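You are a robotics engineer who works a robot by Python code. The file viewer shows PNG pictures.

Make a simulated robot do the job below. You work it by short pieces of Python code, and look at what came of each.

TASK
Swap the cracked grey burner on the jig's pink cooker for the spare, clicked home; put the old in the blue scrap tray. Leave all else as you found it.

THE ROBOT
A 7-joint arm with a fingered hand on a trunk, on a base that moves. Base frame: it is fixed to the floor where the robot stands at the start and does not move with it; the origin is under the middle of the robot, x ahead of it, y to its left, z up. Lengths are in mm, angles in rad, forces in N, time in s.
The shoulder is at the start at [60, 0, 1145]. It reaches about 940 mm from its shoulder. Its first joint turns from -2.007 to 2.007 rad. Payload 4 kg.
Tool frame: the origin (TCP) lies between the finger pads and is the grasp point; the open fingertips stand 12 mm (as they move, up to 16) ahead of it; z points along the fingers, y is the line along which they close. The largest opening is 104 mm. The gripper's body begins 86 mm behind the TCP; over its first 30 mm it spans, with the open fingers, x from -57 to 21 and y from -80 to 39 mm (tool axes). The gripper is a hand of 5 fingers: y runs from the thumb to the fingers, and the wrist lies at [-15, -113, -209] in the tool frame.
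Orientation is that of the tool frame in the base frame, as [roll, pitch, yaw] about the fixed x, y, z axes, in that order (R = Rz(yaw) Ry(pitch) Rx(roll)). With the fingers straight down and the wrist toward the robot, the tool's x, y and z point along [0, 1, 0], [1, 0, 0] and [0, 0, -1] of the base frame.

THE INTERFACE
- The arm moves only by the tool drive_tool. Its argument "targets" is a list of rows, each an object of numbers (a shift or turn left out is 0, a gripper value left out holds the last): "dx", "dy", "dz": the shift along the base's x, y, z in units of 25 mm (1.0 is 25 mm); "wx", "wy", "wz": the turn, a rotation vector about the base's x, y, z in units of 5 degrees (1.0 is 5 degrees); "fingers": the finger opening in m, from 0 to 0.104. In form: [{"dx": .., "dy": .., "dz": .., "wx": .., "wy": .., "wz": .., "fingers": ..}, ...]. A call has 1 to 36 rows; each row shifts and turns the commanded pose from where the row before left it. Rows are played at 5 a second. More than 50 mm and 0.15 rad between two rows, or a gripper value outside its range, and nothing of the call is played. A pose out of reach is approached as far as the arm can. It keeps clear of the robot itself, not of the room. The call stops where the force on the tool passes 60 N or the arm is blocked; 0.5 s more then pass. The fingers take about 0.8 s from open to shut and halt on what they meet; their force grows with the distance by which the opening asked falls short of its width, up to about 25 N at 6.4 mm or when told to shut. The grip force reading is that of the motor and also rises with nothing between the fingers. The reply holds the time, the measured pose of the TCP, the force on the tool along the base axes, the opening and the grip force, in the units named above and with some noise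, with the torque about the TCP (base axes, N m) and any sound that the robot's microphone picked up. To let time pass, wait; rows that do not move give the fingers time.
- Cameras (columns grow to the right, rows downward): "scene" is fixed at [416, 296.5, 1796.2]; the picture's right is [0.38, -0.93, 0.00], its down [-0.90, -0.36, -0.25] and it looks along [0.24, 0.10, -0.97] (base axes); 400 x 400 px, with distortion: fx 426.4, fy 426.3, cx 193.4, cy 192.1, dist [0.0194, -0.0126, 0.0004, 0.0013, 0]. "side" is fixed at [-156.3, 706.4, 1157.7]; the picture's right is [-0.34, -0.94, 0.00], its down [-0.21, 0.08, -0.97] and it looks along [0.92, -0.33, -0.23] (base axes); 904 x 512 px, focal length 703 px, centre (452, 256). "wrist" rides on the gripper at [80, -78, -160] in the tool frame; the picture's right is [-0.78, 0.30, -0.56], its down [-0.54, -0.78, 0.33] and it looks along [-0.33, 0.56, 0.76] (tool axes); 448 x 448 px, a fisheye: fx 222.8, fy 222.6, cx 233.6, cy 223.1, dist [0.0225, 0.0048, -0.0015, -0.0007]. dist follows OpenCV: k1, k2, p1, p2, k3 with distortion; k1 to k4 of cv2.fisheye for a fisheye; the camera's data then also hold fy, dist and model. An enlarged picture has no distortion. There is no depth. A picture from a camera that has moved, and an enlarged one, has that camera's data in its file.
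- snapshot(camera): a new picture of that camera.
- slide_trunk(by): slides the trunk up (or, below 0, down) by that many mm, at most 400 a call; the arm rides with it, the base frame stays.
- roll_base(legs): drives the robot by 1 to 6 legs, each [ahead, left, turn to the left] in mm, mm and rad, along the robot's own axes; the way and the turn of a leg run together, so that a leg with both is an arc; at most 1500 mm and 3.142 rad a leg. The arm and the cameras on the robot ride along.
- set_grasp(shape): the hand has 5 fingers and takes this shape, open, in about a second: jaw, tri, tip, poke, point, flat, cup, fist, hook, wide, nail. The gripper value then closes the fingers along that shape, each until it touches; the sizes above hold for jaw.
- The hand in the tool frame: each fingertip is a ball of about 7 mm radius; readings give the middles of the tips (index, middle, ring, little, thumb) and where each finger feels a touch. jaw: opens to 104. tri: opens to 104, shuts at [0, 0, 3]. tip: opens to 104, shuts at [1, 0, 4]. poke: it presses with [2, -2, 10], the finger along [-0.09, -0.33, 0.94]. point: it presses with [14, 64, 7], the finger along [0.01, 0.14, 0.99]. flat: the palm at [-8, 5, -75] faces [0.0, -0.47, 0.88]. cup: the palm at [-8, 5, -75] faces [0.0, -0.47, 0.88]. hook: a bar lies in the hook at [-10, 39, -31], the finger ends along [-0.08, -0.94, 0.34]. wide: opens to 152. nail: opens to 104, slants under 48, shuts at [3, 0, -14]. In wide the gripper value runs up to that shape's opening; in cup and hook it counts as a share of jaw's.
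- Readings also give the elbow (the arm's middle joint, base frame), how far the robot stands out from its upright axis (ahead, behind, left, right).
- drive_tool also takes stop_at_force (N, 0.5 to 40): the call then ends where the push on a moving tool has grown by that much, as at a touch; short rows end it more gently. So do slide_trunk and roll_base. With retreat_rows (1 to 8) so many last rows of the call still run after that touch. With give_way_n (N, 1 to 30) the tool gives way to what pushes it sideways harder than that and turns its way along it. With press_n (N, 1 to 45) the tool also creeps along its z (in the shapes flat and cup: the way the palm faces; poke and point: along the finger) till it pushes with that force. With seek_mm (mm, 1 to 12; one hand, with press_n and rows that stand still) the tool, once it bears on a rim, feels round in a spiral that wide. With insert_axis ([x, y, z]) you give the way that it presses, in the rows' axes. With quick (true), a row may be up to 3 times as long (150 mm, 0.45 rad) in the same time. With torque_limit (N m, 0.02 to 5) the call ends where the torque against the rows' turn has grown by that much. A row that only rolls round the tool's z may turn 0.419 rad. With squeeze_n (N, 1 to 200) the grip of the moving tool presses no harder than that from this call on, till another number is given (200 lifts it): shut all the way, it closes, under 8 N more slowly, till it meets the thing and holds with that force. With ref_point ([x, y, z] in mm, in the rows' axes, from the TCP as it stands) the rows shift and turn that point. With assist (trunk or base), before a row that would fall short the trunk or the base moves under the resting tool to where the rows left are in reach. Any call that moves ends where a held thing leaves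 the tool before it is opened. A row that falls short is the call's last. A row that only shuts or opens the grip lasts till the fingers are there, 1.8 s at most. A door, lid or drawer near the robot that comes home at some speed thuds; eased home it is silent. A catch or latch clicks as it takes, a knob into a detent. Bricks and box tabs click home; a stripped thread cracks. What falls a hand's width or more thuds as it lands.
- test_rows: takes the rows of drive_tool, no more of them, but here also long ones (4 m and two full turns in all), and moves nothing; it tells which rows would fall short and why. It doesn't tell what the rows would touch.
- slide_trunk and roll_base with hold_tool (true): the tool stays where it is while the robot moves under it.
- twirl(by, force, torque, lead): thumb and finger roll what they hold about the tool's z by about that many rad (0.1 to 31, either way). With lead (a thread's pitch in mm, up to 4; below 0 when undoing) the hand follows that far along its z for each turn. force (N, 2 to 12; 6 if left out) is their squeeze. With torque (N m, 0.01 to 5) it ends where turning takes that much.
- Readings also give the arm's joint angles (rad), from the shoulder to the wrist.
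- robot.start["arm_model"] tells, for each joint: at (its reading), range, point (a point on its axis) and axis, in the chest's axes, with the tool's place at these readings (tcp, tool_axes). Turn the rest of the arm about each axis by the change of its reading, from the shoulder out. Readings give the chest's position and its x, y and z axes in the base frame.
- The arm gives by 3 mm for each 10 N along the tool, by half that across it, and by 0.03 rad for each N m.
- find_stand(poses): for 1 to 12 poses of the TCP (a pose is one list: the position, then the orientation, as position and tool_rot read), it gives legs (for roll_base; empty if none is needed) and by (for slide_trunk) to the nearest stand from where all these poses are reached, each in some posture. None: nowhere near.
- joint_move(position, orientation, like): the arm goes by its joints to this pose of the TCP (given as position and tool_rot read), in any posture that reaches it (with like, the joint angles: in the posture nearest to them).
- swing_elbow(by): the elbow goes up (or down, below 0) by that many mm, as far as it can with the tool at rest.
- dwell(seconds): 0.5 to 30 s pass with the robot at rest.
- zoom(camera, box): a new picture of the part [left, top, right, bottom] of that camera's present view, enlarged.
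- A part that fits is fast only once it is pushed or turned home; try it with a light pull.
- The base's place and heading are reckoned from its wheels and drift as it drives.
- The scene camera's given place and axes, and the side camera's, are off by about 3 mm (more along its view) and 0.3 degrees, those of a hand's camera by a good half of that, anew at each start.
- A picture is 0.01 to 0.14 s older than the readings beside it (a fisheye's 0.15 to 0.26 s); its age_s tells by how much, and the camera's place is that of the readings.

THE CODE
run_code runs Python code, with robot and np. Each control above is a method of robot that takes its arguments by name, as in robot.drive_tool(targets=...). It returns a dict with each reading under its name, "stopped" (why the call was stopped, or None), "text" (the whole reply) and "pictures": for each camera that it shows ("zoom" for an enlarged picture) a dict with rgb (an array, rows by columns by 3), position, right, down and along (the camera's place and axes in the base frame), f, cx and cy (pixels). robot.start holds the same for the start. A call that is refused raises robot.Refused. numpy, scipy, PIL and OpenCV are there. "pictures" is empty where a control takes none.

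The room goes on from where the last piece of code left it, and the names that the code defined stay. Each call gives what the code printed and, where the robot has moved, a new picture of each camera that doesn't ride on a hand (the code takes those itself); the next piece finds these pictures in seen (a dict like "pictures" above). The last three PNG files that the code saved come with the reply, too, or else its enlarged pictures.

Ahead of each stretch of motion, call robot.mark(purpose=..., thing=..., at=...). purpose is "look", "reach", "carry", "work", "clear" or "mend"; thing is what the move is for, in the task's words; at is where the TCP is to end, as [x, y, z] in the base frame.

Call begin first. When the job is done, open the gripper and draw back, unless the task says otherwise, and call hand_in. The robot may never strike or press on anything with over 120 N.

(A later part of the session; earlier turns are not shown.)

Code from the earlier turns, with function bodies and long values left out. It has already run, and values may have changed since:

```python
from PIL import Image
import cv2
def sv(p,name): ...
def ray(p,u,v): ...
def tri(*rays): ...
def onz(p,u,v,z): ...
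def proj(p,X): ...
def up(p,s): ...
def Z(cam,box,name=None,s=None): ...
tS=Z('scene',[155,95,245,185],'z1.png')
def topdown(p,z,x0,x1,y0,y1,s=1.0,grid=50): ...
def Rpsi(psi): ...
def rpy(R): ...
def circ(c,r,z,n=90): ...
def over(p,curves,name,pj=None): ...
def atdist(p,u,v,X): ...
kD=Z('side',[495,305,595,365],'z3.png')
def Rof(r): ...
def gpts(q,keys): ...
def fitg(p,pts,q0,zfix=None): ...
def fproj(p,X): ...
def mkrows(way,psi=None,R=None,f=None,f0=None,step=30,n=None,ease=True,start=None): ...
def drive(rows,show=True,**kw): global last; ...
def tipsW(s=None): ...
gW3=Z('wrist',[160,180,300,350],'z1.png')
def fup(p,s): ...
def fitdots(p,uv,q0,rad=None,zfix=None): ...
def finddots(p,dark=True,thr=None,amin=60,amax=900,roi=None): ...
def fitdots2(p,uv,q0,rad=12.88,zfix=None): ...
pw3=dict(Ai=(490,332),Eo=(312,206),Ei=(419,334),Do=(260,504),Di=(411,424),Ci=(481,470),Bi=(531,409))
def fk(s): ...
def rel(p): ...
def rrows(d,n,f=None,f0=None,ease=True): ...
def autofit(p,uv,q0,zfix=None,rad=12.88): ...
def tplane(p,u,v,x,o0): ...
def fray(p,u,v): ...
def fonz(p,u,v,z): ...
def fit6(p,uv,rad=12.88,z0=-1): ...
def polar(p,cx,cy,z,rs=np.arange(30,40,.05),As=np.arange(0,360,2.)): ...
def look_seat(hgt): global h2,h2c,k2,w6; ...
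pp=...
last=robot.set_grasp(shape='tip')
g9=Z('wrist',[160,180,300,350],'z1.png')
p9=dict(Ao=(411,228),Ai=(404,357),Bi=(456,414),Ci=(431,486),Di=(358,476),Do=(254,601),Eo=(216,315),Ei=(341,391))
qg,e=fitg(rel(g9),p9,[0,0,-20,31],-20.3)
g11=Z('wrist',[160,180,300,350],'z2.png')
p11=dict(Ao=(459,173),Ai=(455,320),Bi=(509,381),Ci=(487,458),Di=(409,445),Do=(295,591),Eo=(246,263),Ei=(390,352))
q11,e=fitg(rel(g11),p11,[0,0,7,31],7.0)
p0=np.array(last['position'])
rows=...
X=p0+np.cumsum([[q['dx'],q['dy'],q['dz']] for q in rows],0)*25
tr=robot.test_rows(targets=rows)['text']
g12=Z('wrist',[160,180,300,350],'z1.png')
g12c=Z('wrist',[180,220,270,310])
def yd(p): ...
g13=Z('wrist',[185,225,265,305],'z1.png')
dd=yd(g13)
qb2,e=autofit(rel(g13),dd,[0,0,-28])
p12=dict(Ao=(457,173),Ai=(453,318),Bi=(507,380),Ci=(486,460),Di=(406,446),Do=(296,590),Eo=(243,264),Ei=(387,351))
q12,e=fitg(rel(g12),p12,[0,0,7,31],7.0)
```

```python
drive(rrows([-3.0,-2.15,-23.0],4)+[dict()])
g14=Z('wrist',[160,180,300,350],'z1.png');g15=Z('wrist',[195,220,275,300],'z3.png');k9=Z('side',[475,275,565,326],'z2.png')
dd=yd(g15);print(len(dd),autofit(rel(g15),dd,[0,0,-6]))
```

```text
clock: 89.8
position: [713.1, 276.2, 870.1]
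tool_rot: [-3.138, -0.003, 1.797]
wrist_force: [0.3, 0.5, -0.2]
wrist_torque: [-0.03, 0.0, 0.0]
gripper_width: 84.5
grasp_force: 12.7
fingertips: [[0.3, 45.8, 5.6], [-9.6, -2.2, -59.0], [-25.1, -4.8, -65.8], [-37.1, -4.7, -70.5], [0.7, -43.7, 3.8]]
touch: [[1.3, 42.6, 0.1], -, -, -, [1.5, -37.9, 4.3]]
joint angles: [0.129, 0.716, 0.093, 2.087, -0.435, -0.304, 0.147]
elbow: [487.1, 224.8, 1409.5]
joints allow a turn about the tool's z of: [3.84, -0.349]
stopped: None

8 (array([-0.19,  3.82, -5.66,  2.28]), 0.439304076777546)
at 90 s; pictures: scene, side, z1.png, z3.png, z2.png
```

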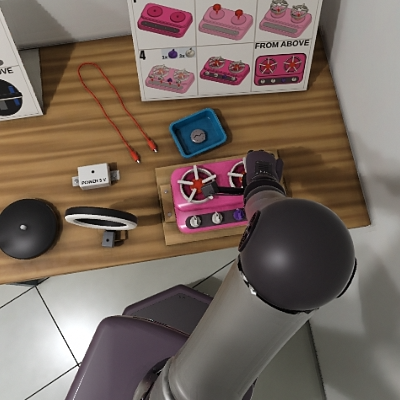

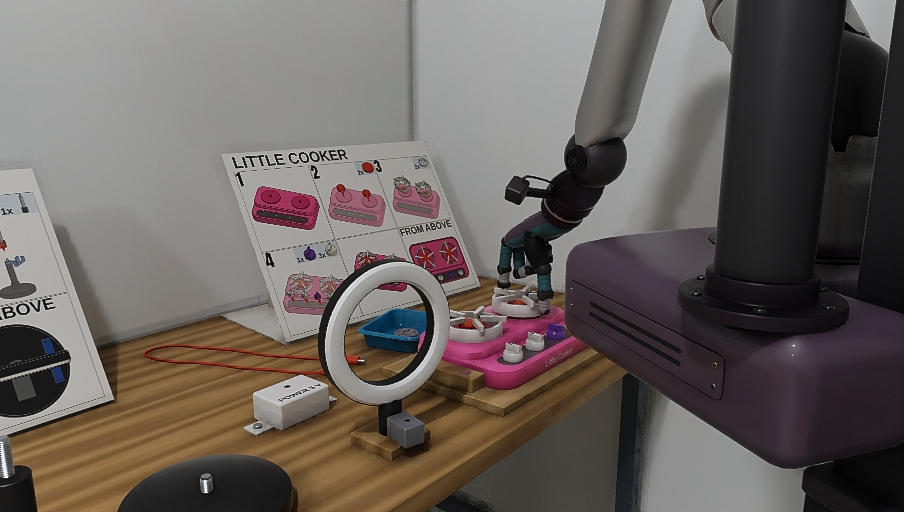

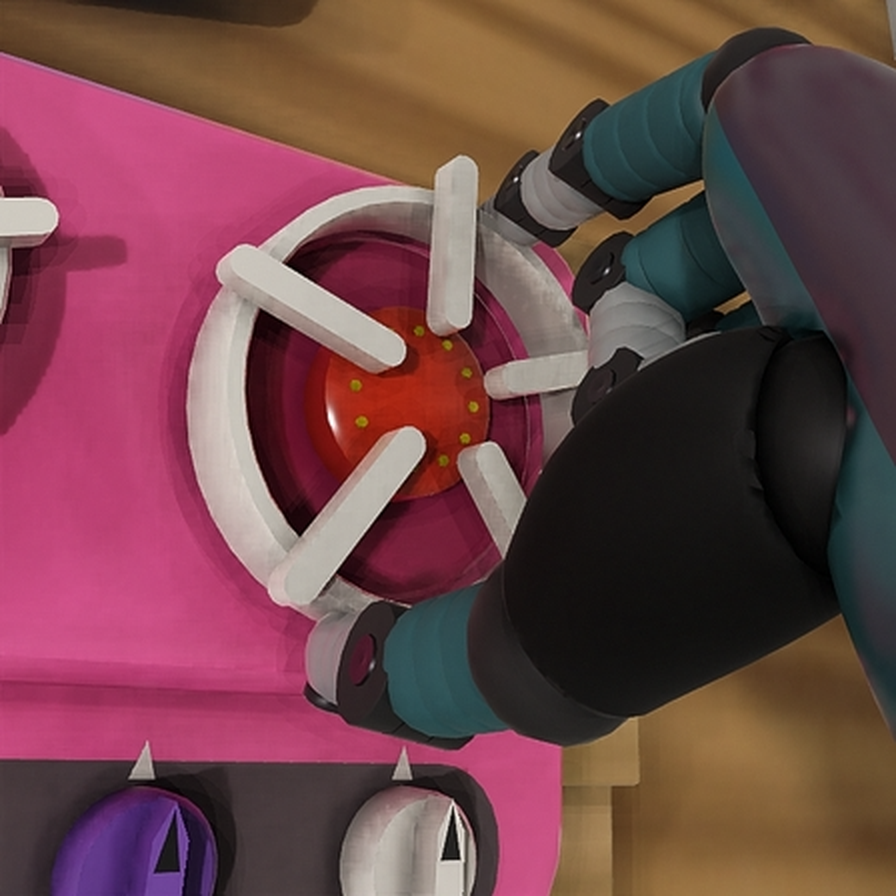

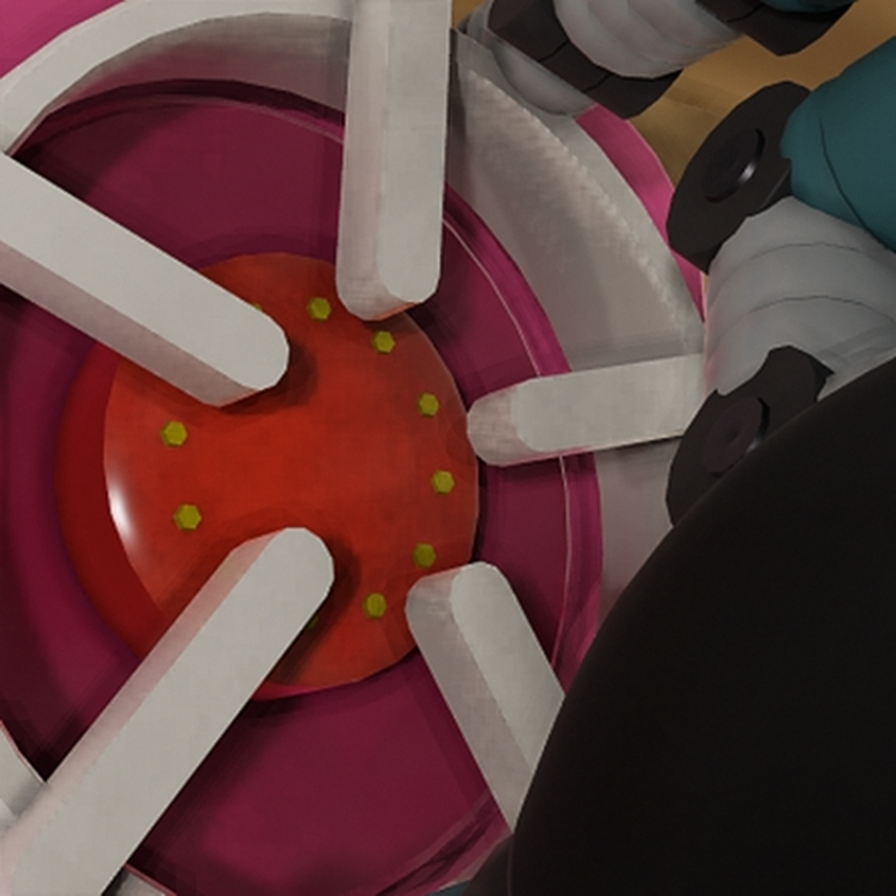

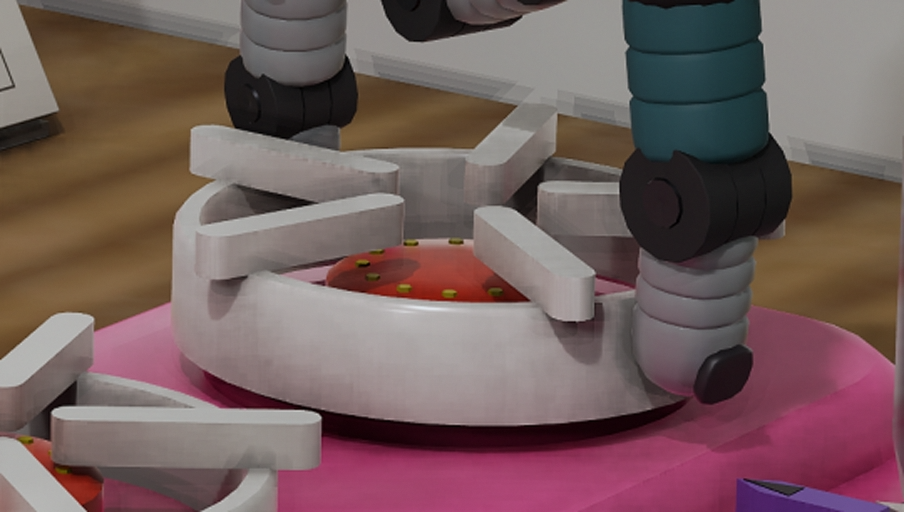

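```python
drive([dict(dx=.8/25,dy=.3/25,dz=-.05)]+[dict(dz=-.06)]*5,stop_at_force=3.5)
g16=Z('wrist',[160,180,300,350],'z1.png');k10=Z('side',[475,275,565,326],'z2.png')
```

```text
clock: 91.7
position: [714.8, 277.2, 864.7]
tool_rot: [-3.138, -0.003, 1.797]
wrist_force: [0.4, 0.2, 0.9]
wrist_torque: [-0.02, 0.01, 0.02]
gripper_width: 84.3
grasp_force: 11.9
fingertips: [[-0.3, 47.6, 4.6], [-9.6, -2.2, -59.0], [-25.1, -4.8, -65.8], [-37.1, -4.7, -70.5], [-0.2, -42.2, 3.5]]
touch: [[0.5, 42.8, -1.0], -, -, -, [1.3, -37.8, 4.1]]
joint angles: [0.119, 0.731, 0.086, 2.08, -0.426, -0.314, 0.141]
elbow: [490.1, 223.4, 1404.7]
joints allow a turn about the tool's z of: [3.84, -0.349]
stopped in row 6: the force on the tool changed by as much as was asked; the commanded pose now lies on the row's line, as far along as the tool got
stopped: stopped in row 6: the force on the tool changed by as much as was asked; the commanded pose now lies on the row's line, as far along as the tool got
at 92 s; pictures: scene, side, z1.png, z2.png
```

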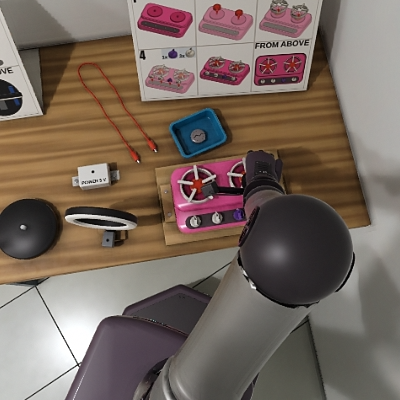

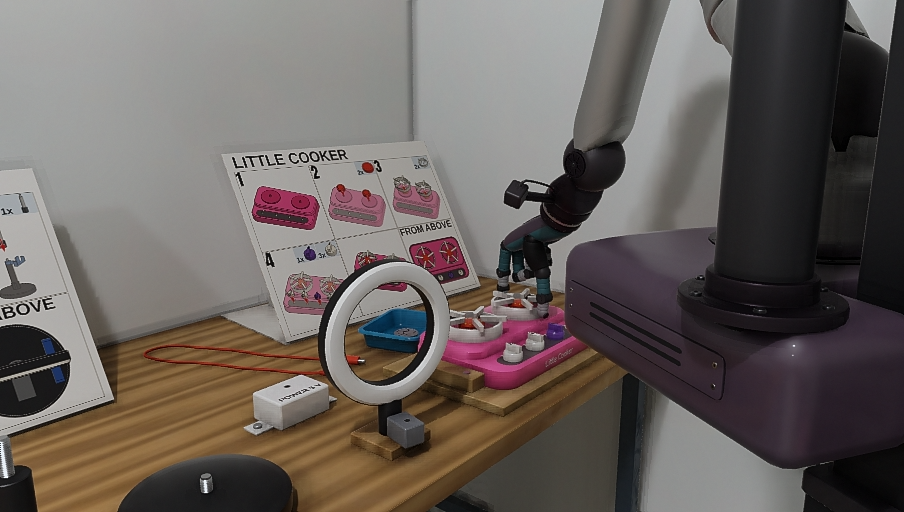

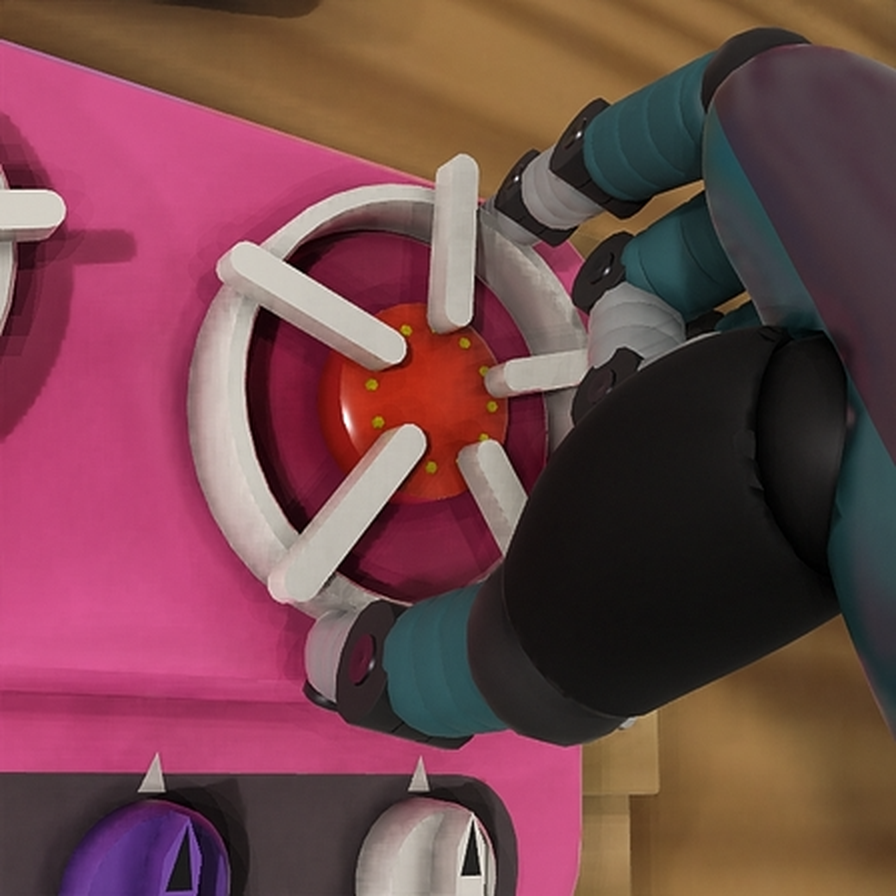

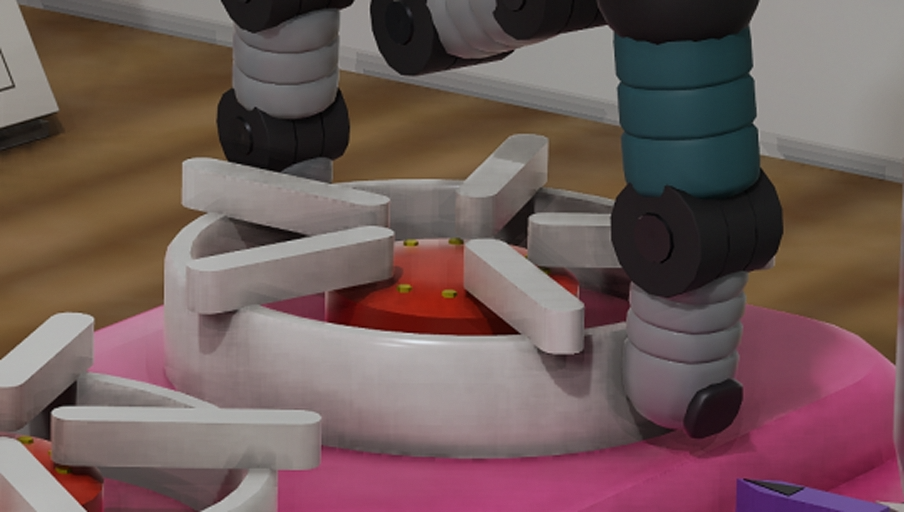

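```python
robot.mark(purpose='clear',thing='grate, back in place',at=[660,240,1010])
drive([dict(fingers=0.088),dict(fingers=0.098),dict(dz=.1),dict(dz=.3)])
if 'touch' not in last['text']:
    p0=np.array(last['position'])
    drive(mkrows([[p0[0],p0[1],950],[655,235,1010]],f=104,step=30))
    f1=Z('side',[475,275,565,326],'z1.png');f2=Z('scene',[150,90,310,250],'z2.png')
    Wf=robot.snapshot(camera='wrist')['pictures']['wrist'];sv(up(Wf,2),'z3.png')
```

```text
clock: 93.6
position: [714.0, 275.4, 873.6]
tool_rot: [-3.14, -0.002, 1.797]
wrist_force: [1.3, 0.8, -0.2]
wrist_torque: [0.0, 0.02, 0.04]
gripper_width: 95.5
grasp_force: 0.1
fingertips: [[-0.1, 55.0, 3.4], [-8.4, -3.7, -48.7], [-23.5, -7.4, -56.8], [-36.2, -9.3, -61.7], [0.0, -56.8, 2.3]]
joint angles: [0.136, 0.702, 0.101, 2.089, -0.44, -0.291, 0.15]
elbow: [484.0, 221.5, 1415.1]
joints allow a turn about the tool's z of: [3.84, -0.349]
stopped: None

clock: 95.8
position: [655.1, 236.1, 1011.3]
tool_rot: [-3.14, -0.002, 1.797]
wrist_force: [-0.3, -0.2, 0.1]
wrist_torque: [-0.02, 0.0, 0.02]
gripper_width: 93.5
grasp_force: 0.1
fingertips: [[-0.4, 58.4, 1.5], [-8.4, -3.7, -48.7], [-23.5, -7.4, -56.8], [-36.2, -9.3, -61.7], [-0.6, -59.9, 2.0]]
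joint angles: [1.166, 0.377, 1.093, 2.248, -0.578, 0.131, 0.113]
elbow: [310.3, 135.9, 1470.6]
joints allow a turn about the tool's z of: [0.175, -3.665]
stopped: None
at 97 s; pictures: scene, side, z1.png, z2.png, z3.png
```

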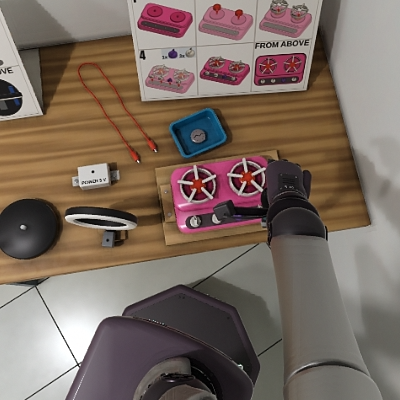

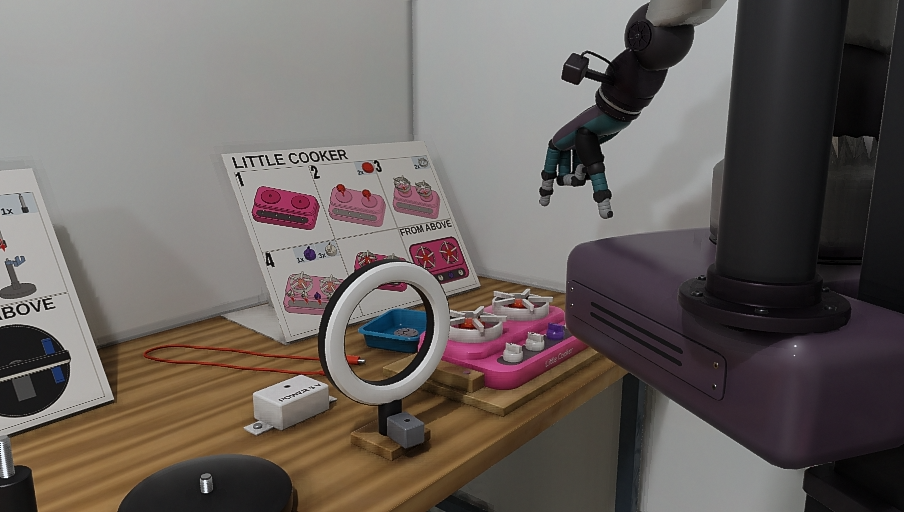

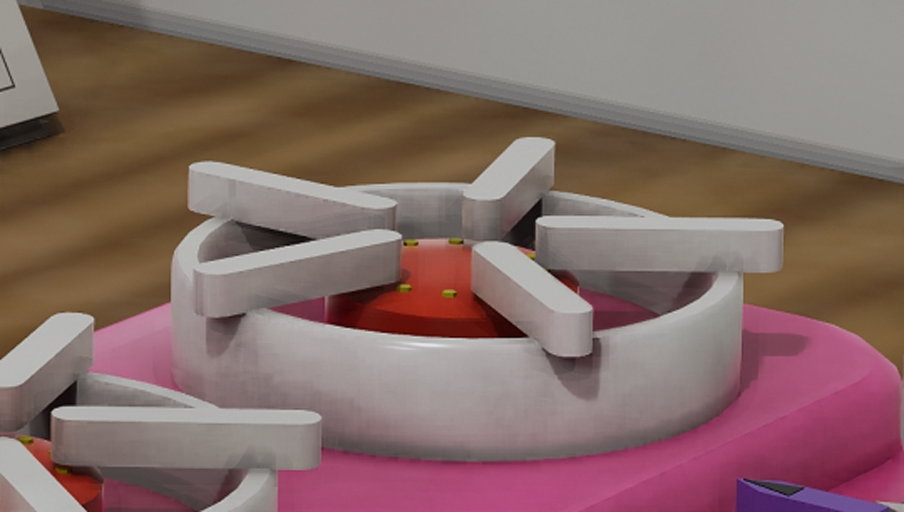

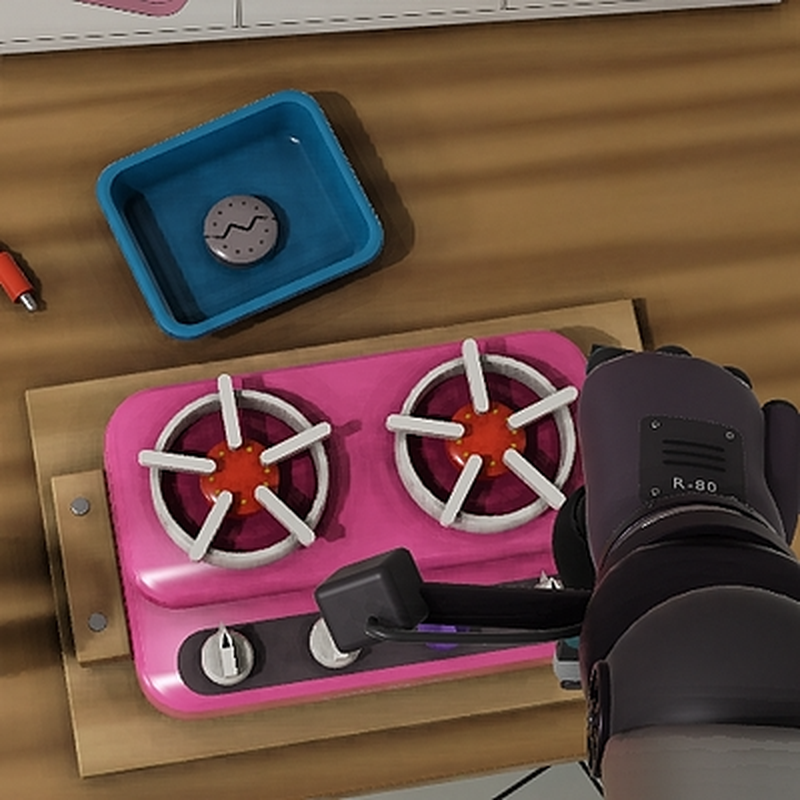

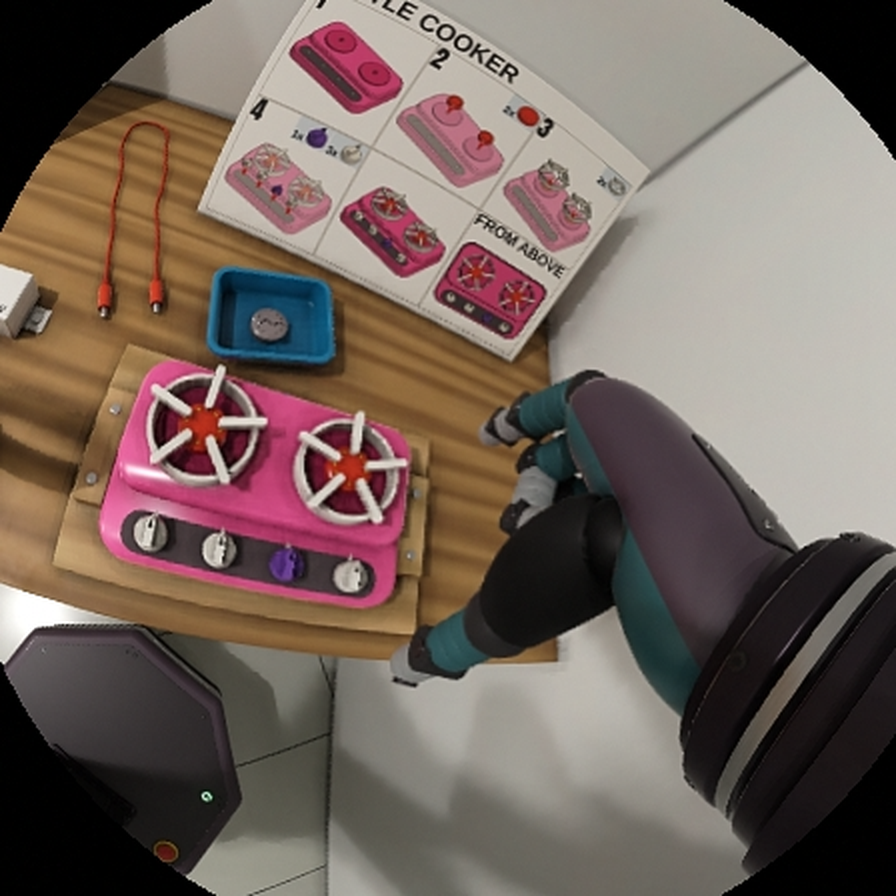

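```python
tS3=Z('scene',[155,95,245,185])
def trayrect(p):
    im=p['rgb'].astype(int);m=(im[...,2]>im[...,0]+25)&(im[...,1]>im[...,0]+10)
    m=cv2.morphologyEx(m.astype(np.uint8),cv2.MORPH_OPEN,np.ones((5,5)))
    cs_=max(cv2.findContours(m,cv2.RETR_EXTERNAL,cv2.CHAIN_APPROX_NONE)[0],key=cv2.contourArea)[:,0]
    return cv2.minAreaRect(np.array([onz(p,u,v,827)[:2] for u,v in cs_],np.float32))
print(trayrect(tS),trayrect(tS3))
kD2=Z('side',[495,305,595,365]);Image.fromarray(np.vstack([kD['rgb'],kD2['rgb']])).save('z1.png')
```

```text
((794.1517944335938, 441.1440124511719), (100.40479278564453, 119.89525604248047), 32.35759353637695) ((794.4757690429688, 438.38250732421875), (100.36129760742188, 120.14393615722656), 46.82060623168945)
at 99 s; pictures: z1.png
```

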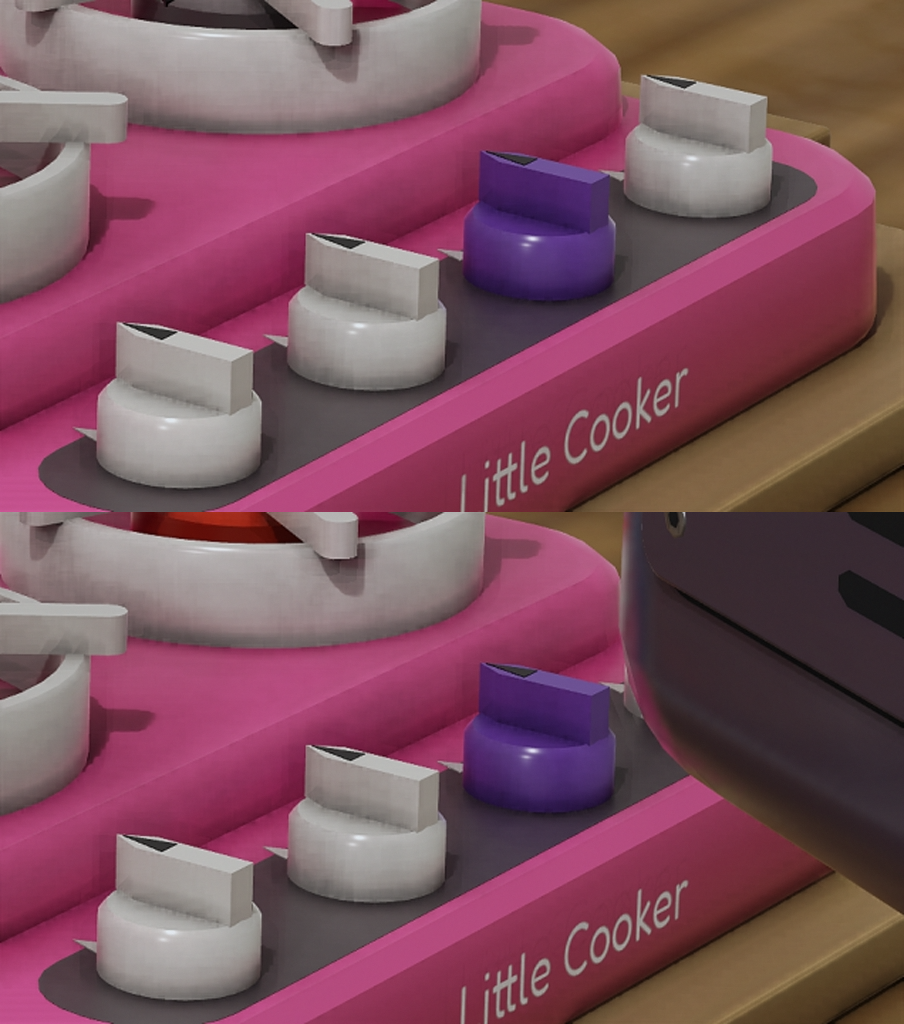

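Request:
hand_in()

```text
Handed in.
```

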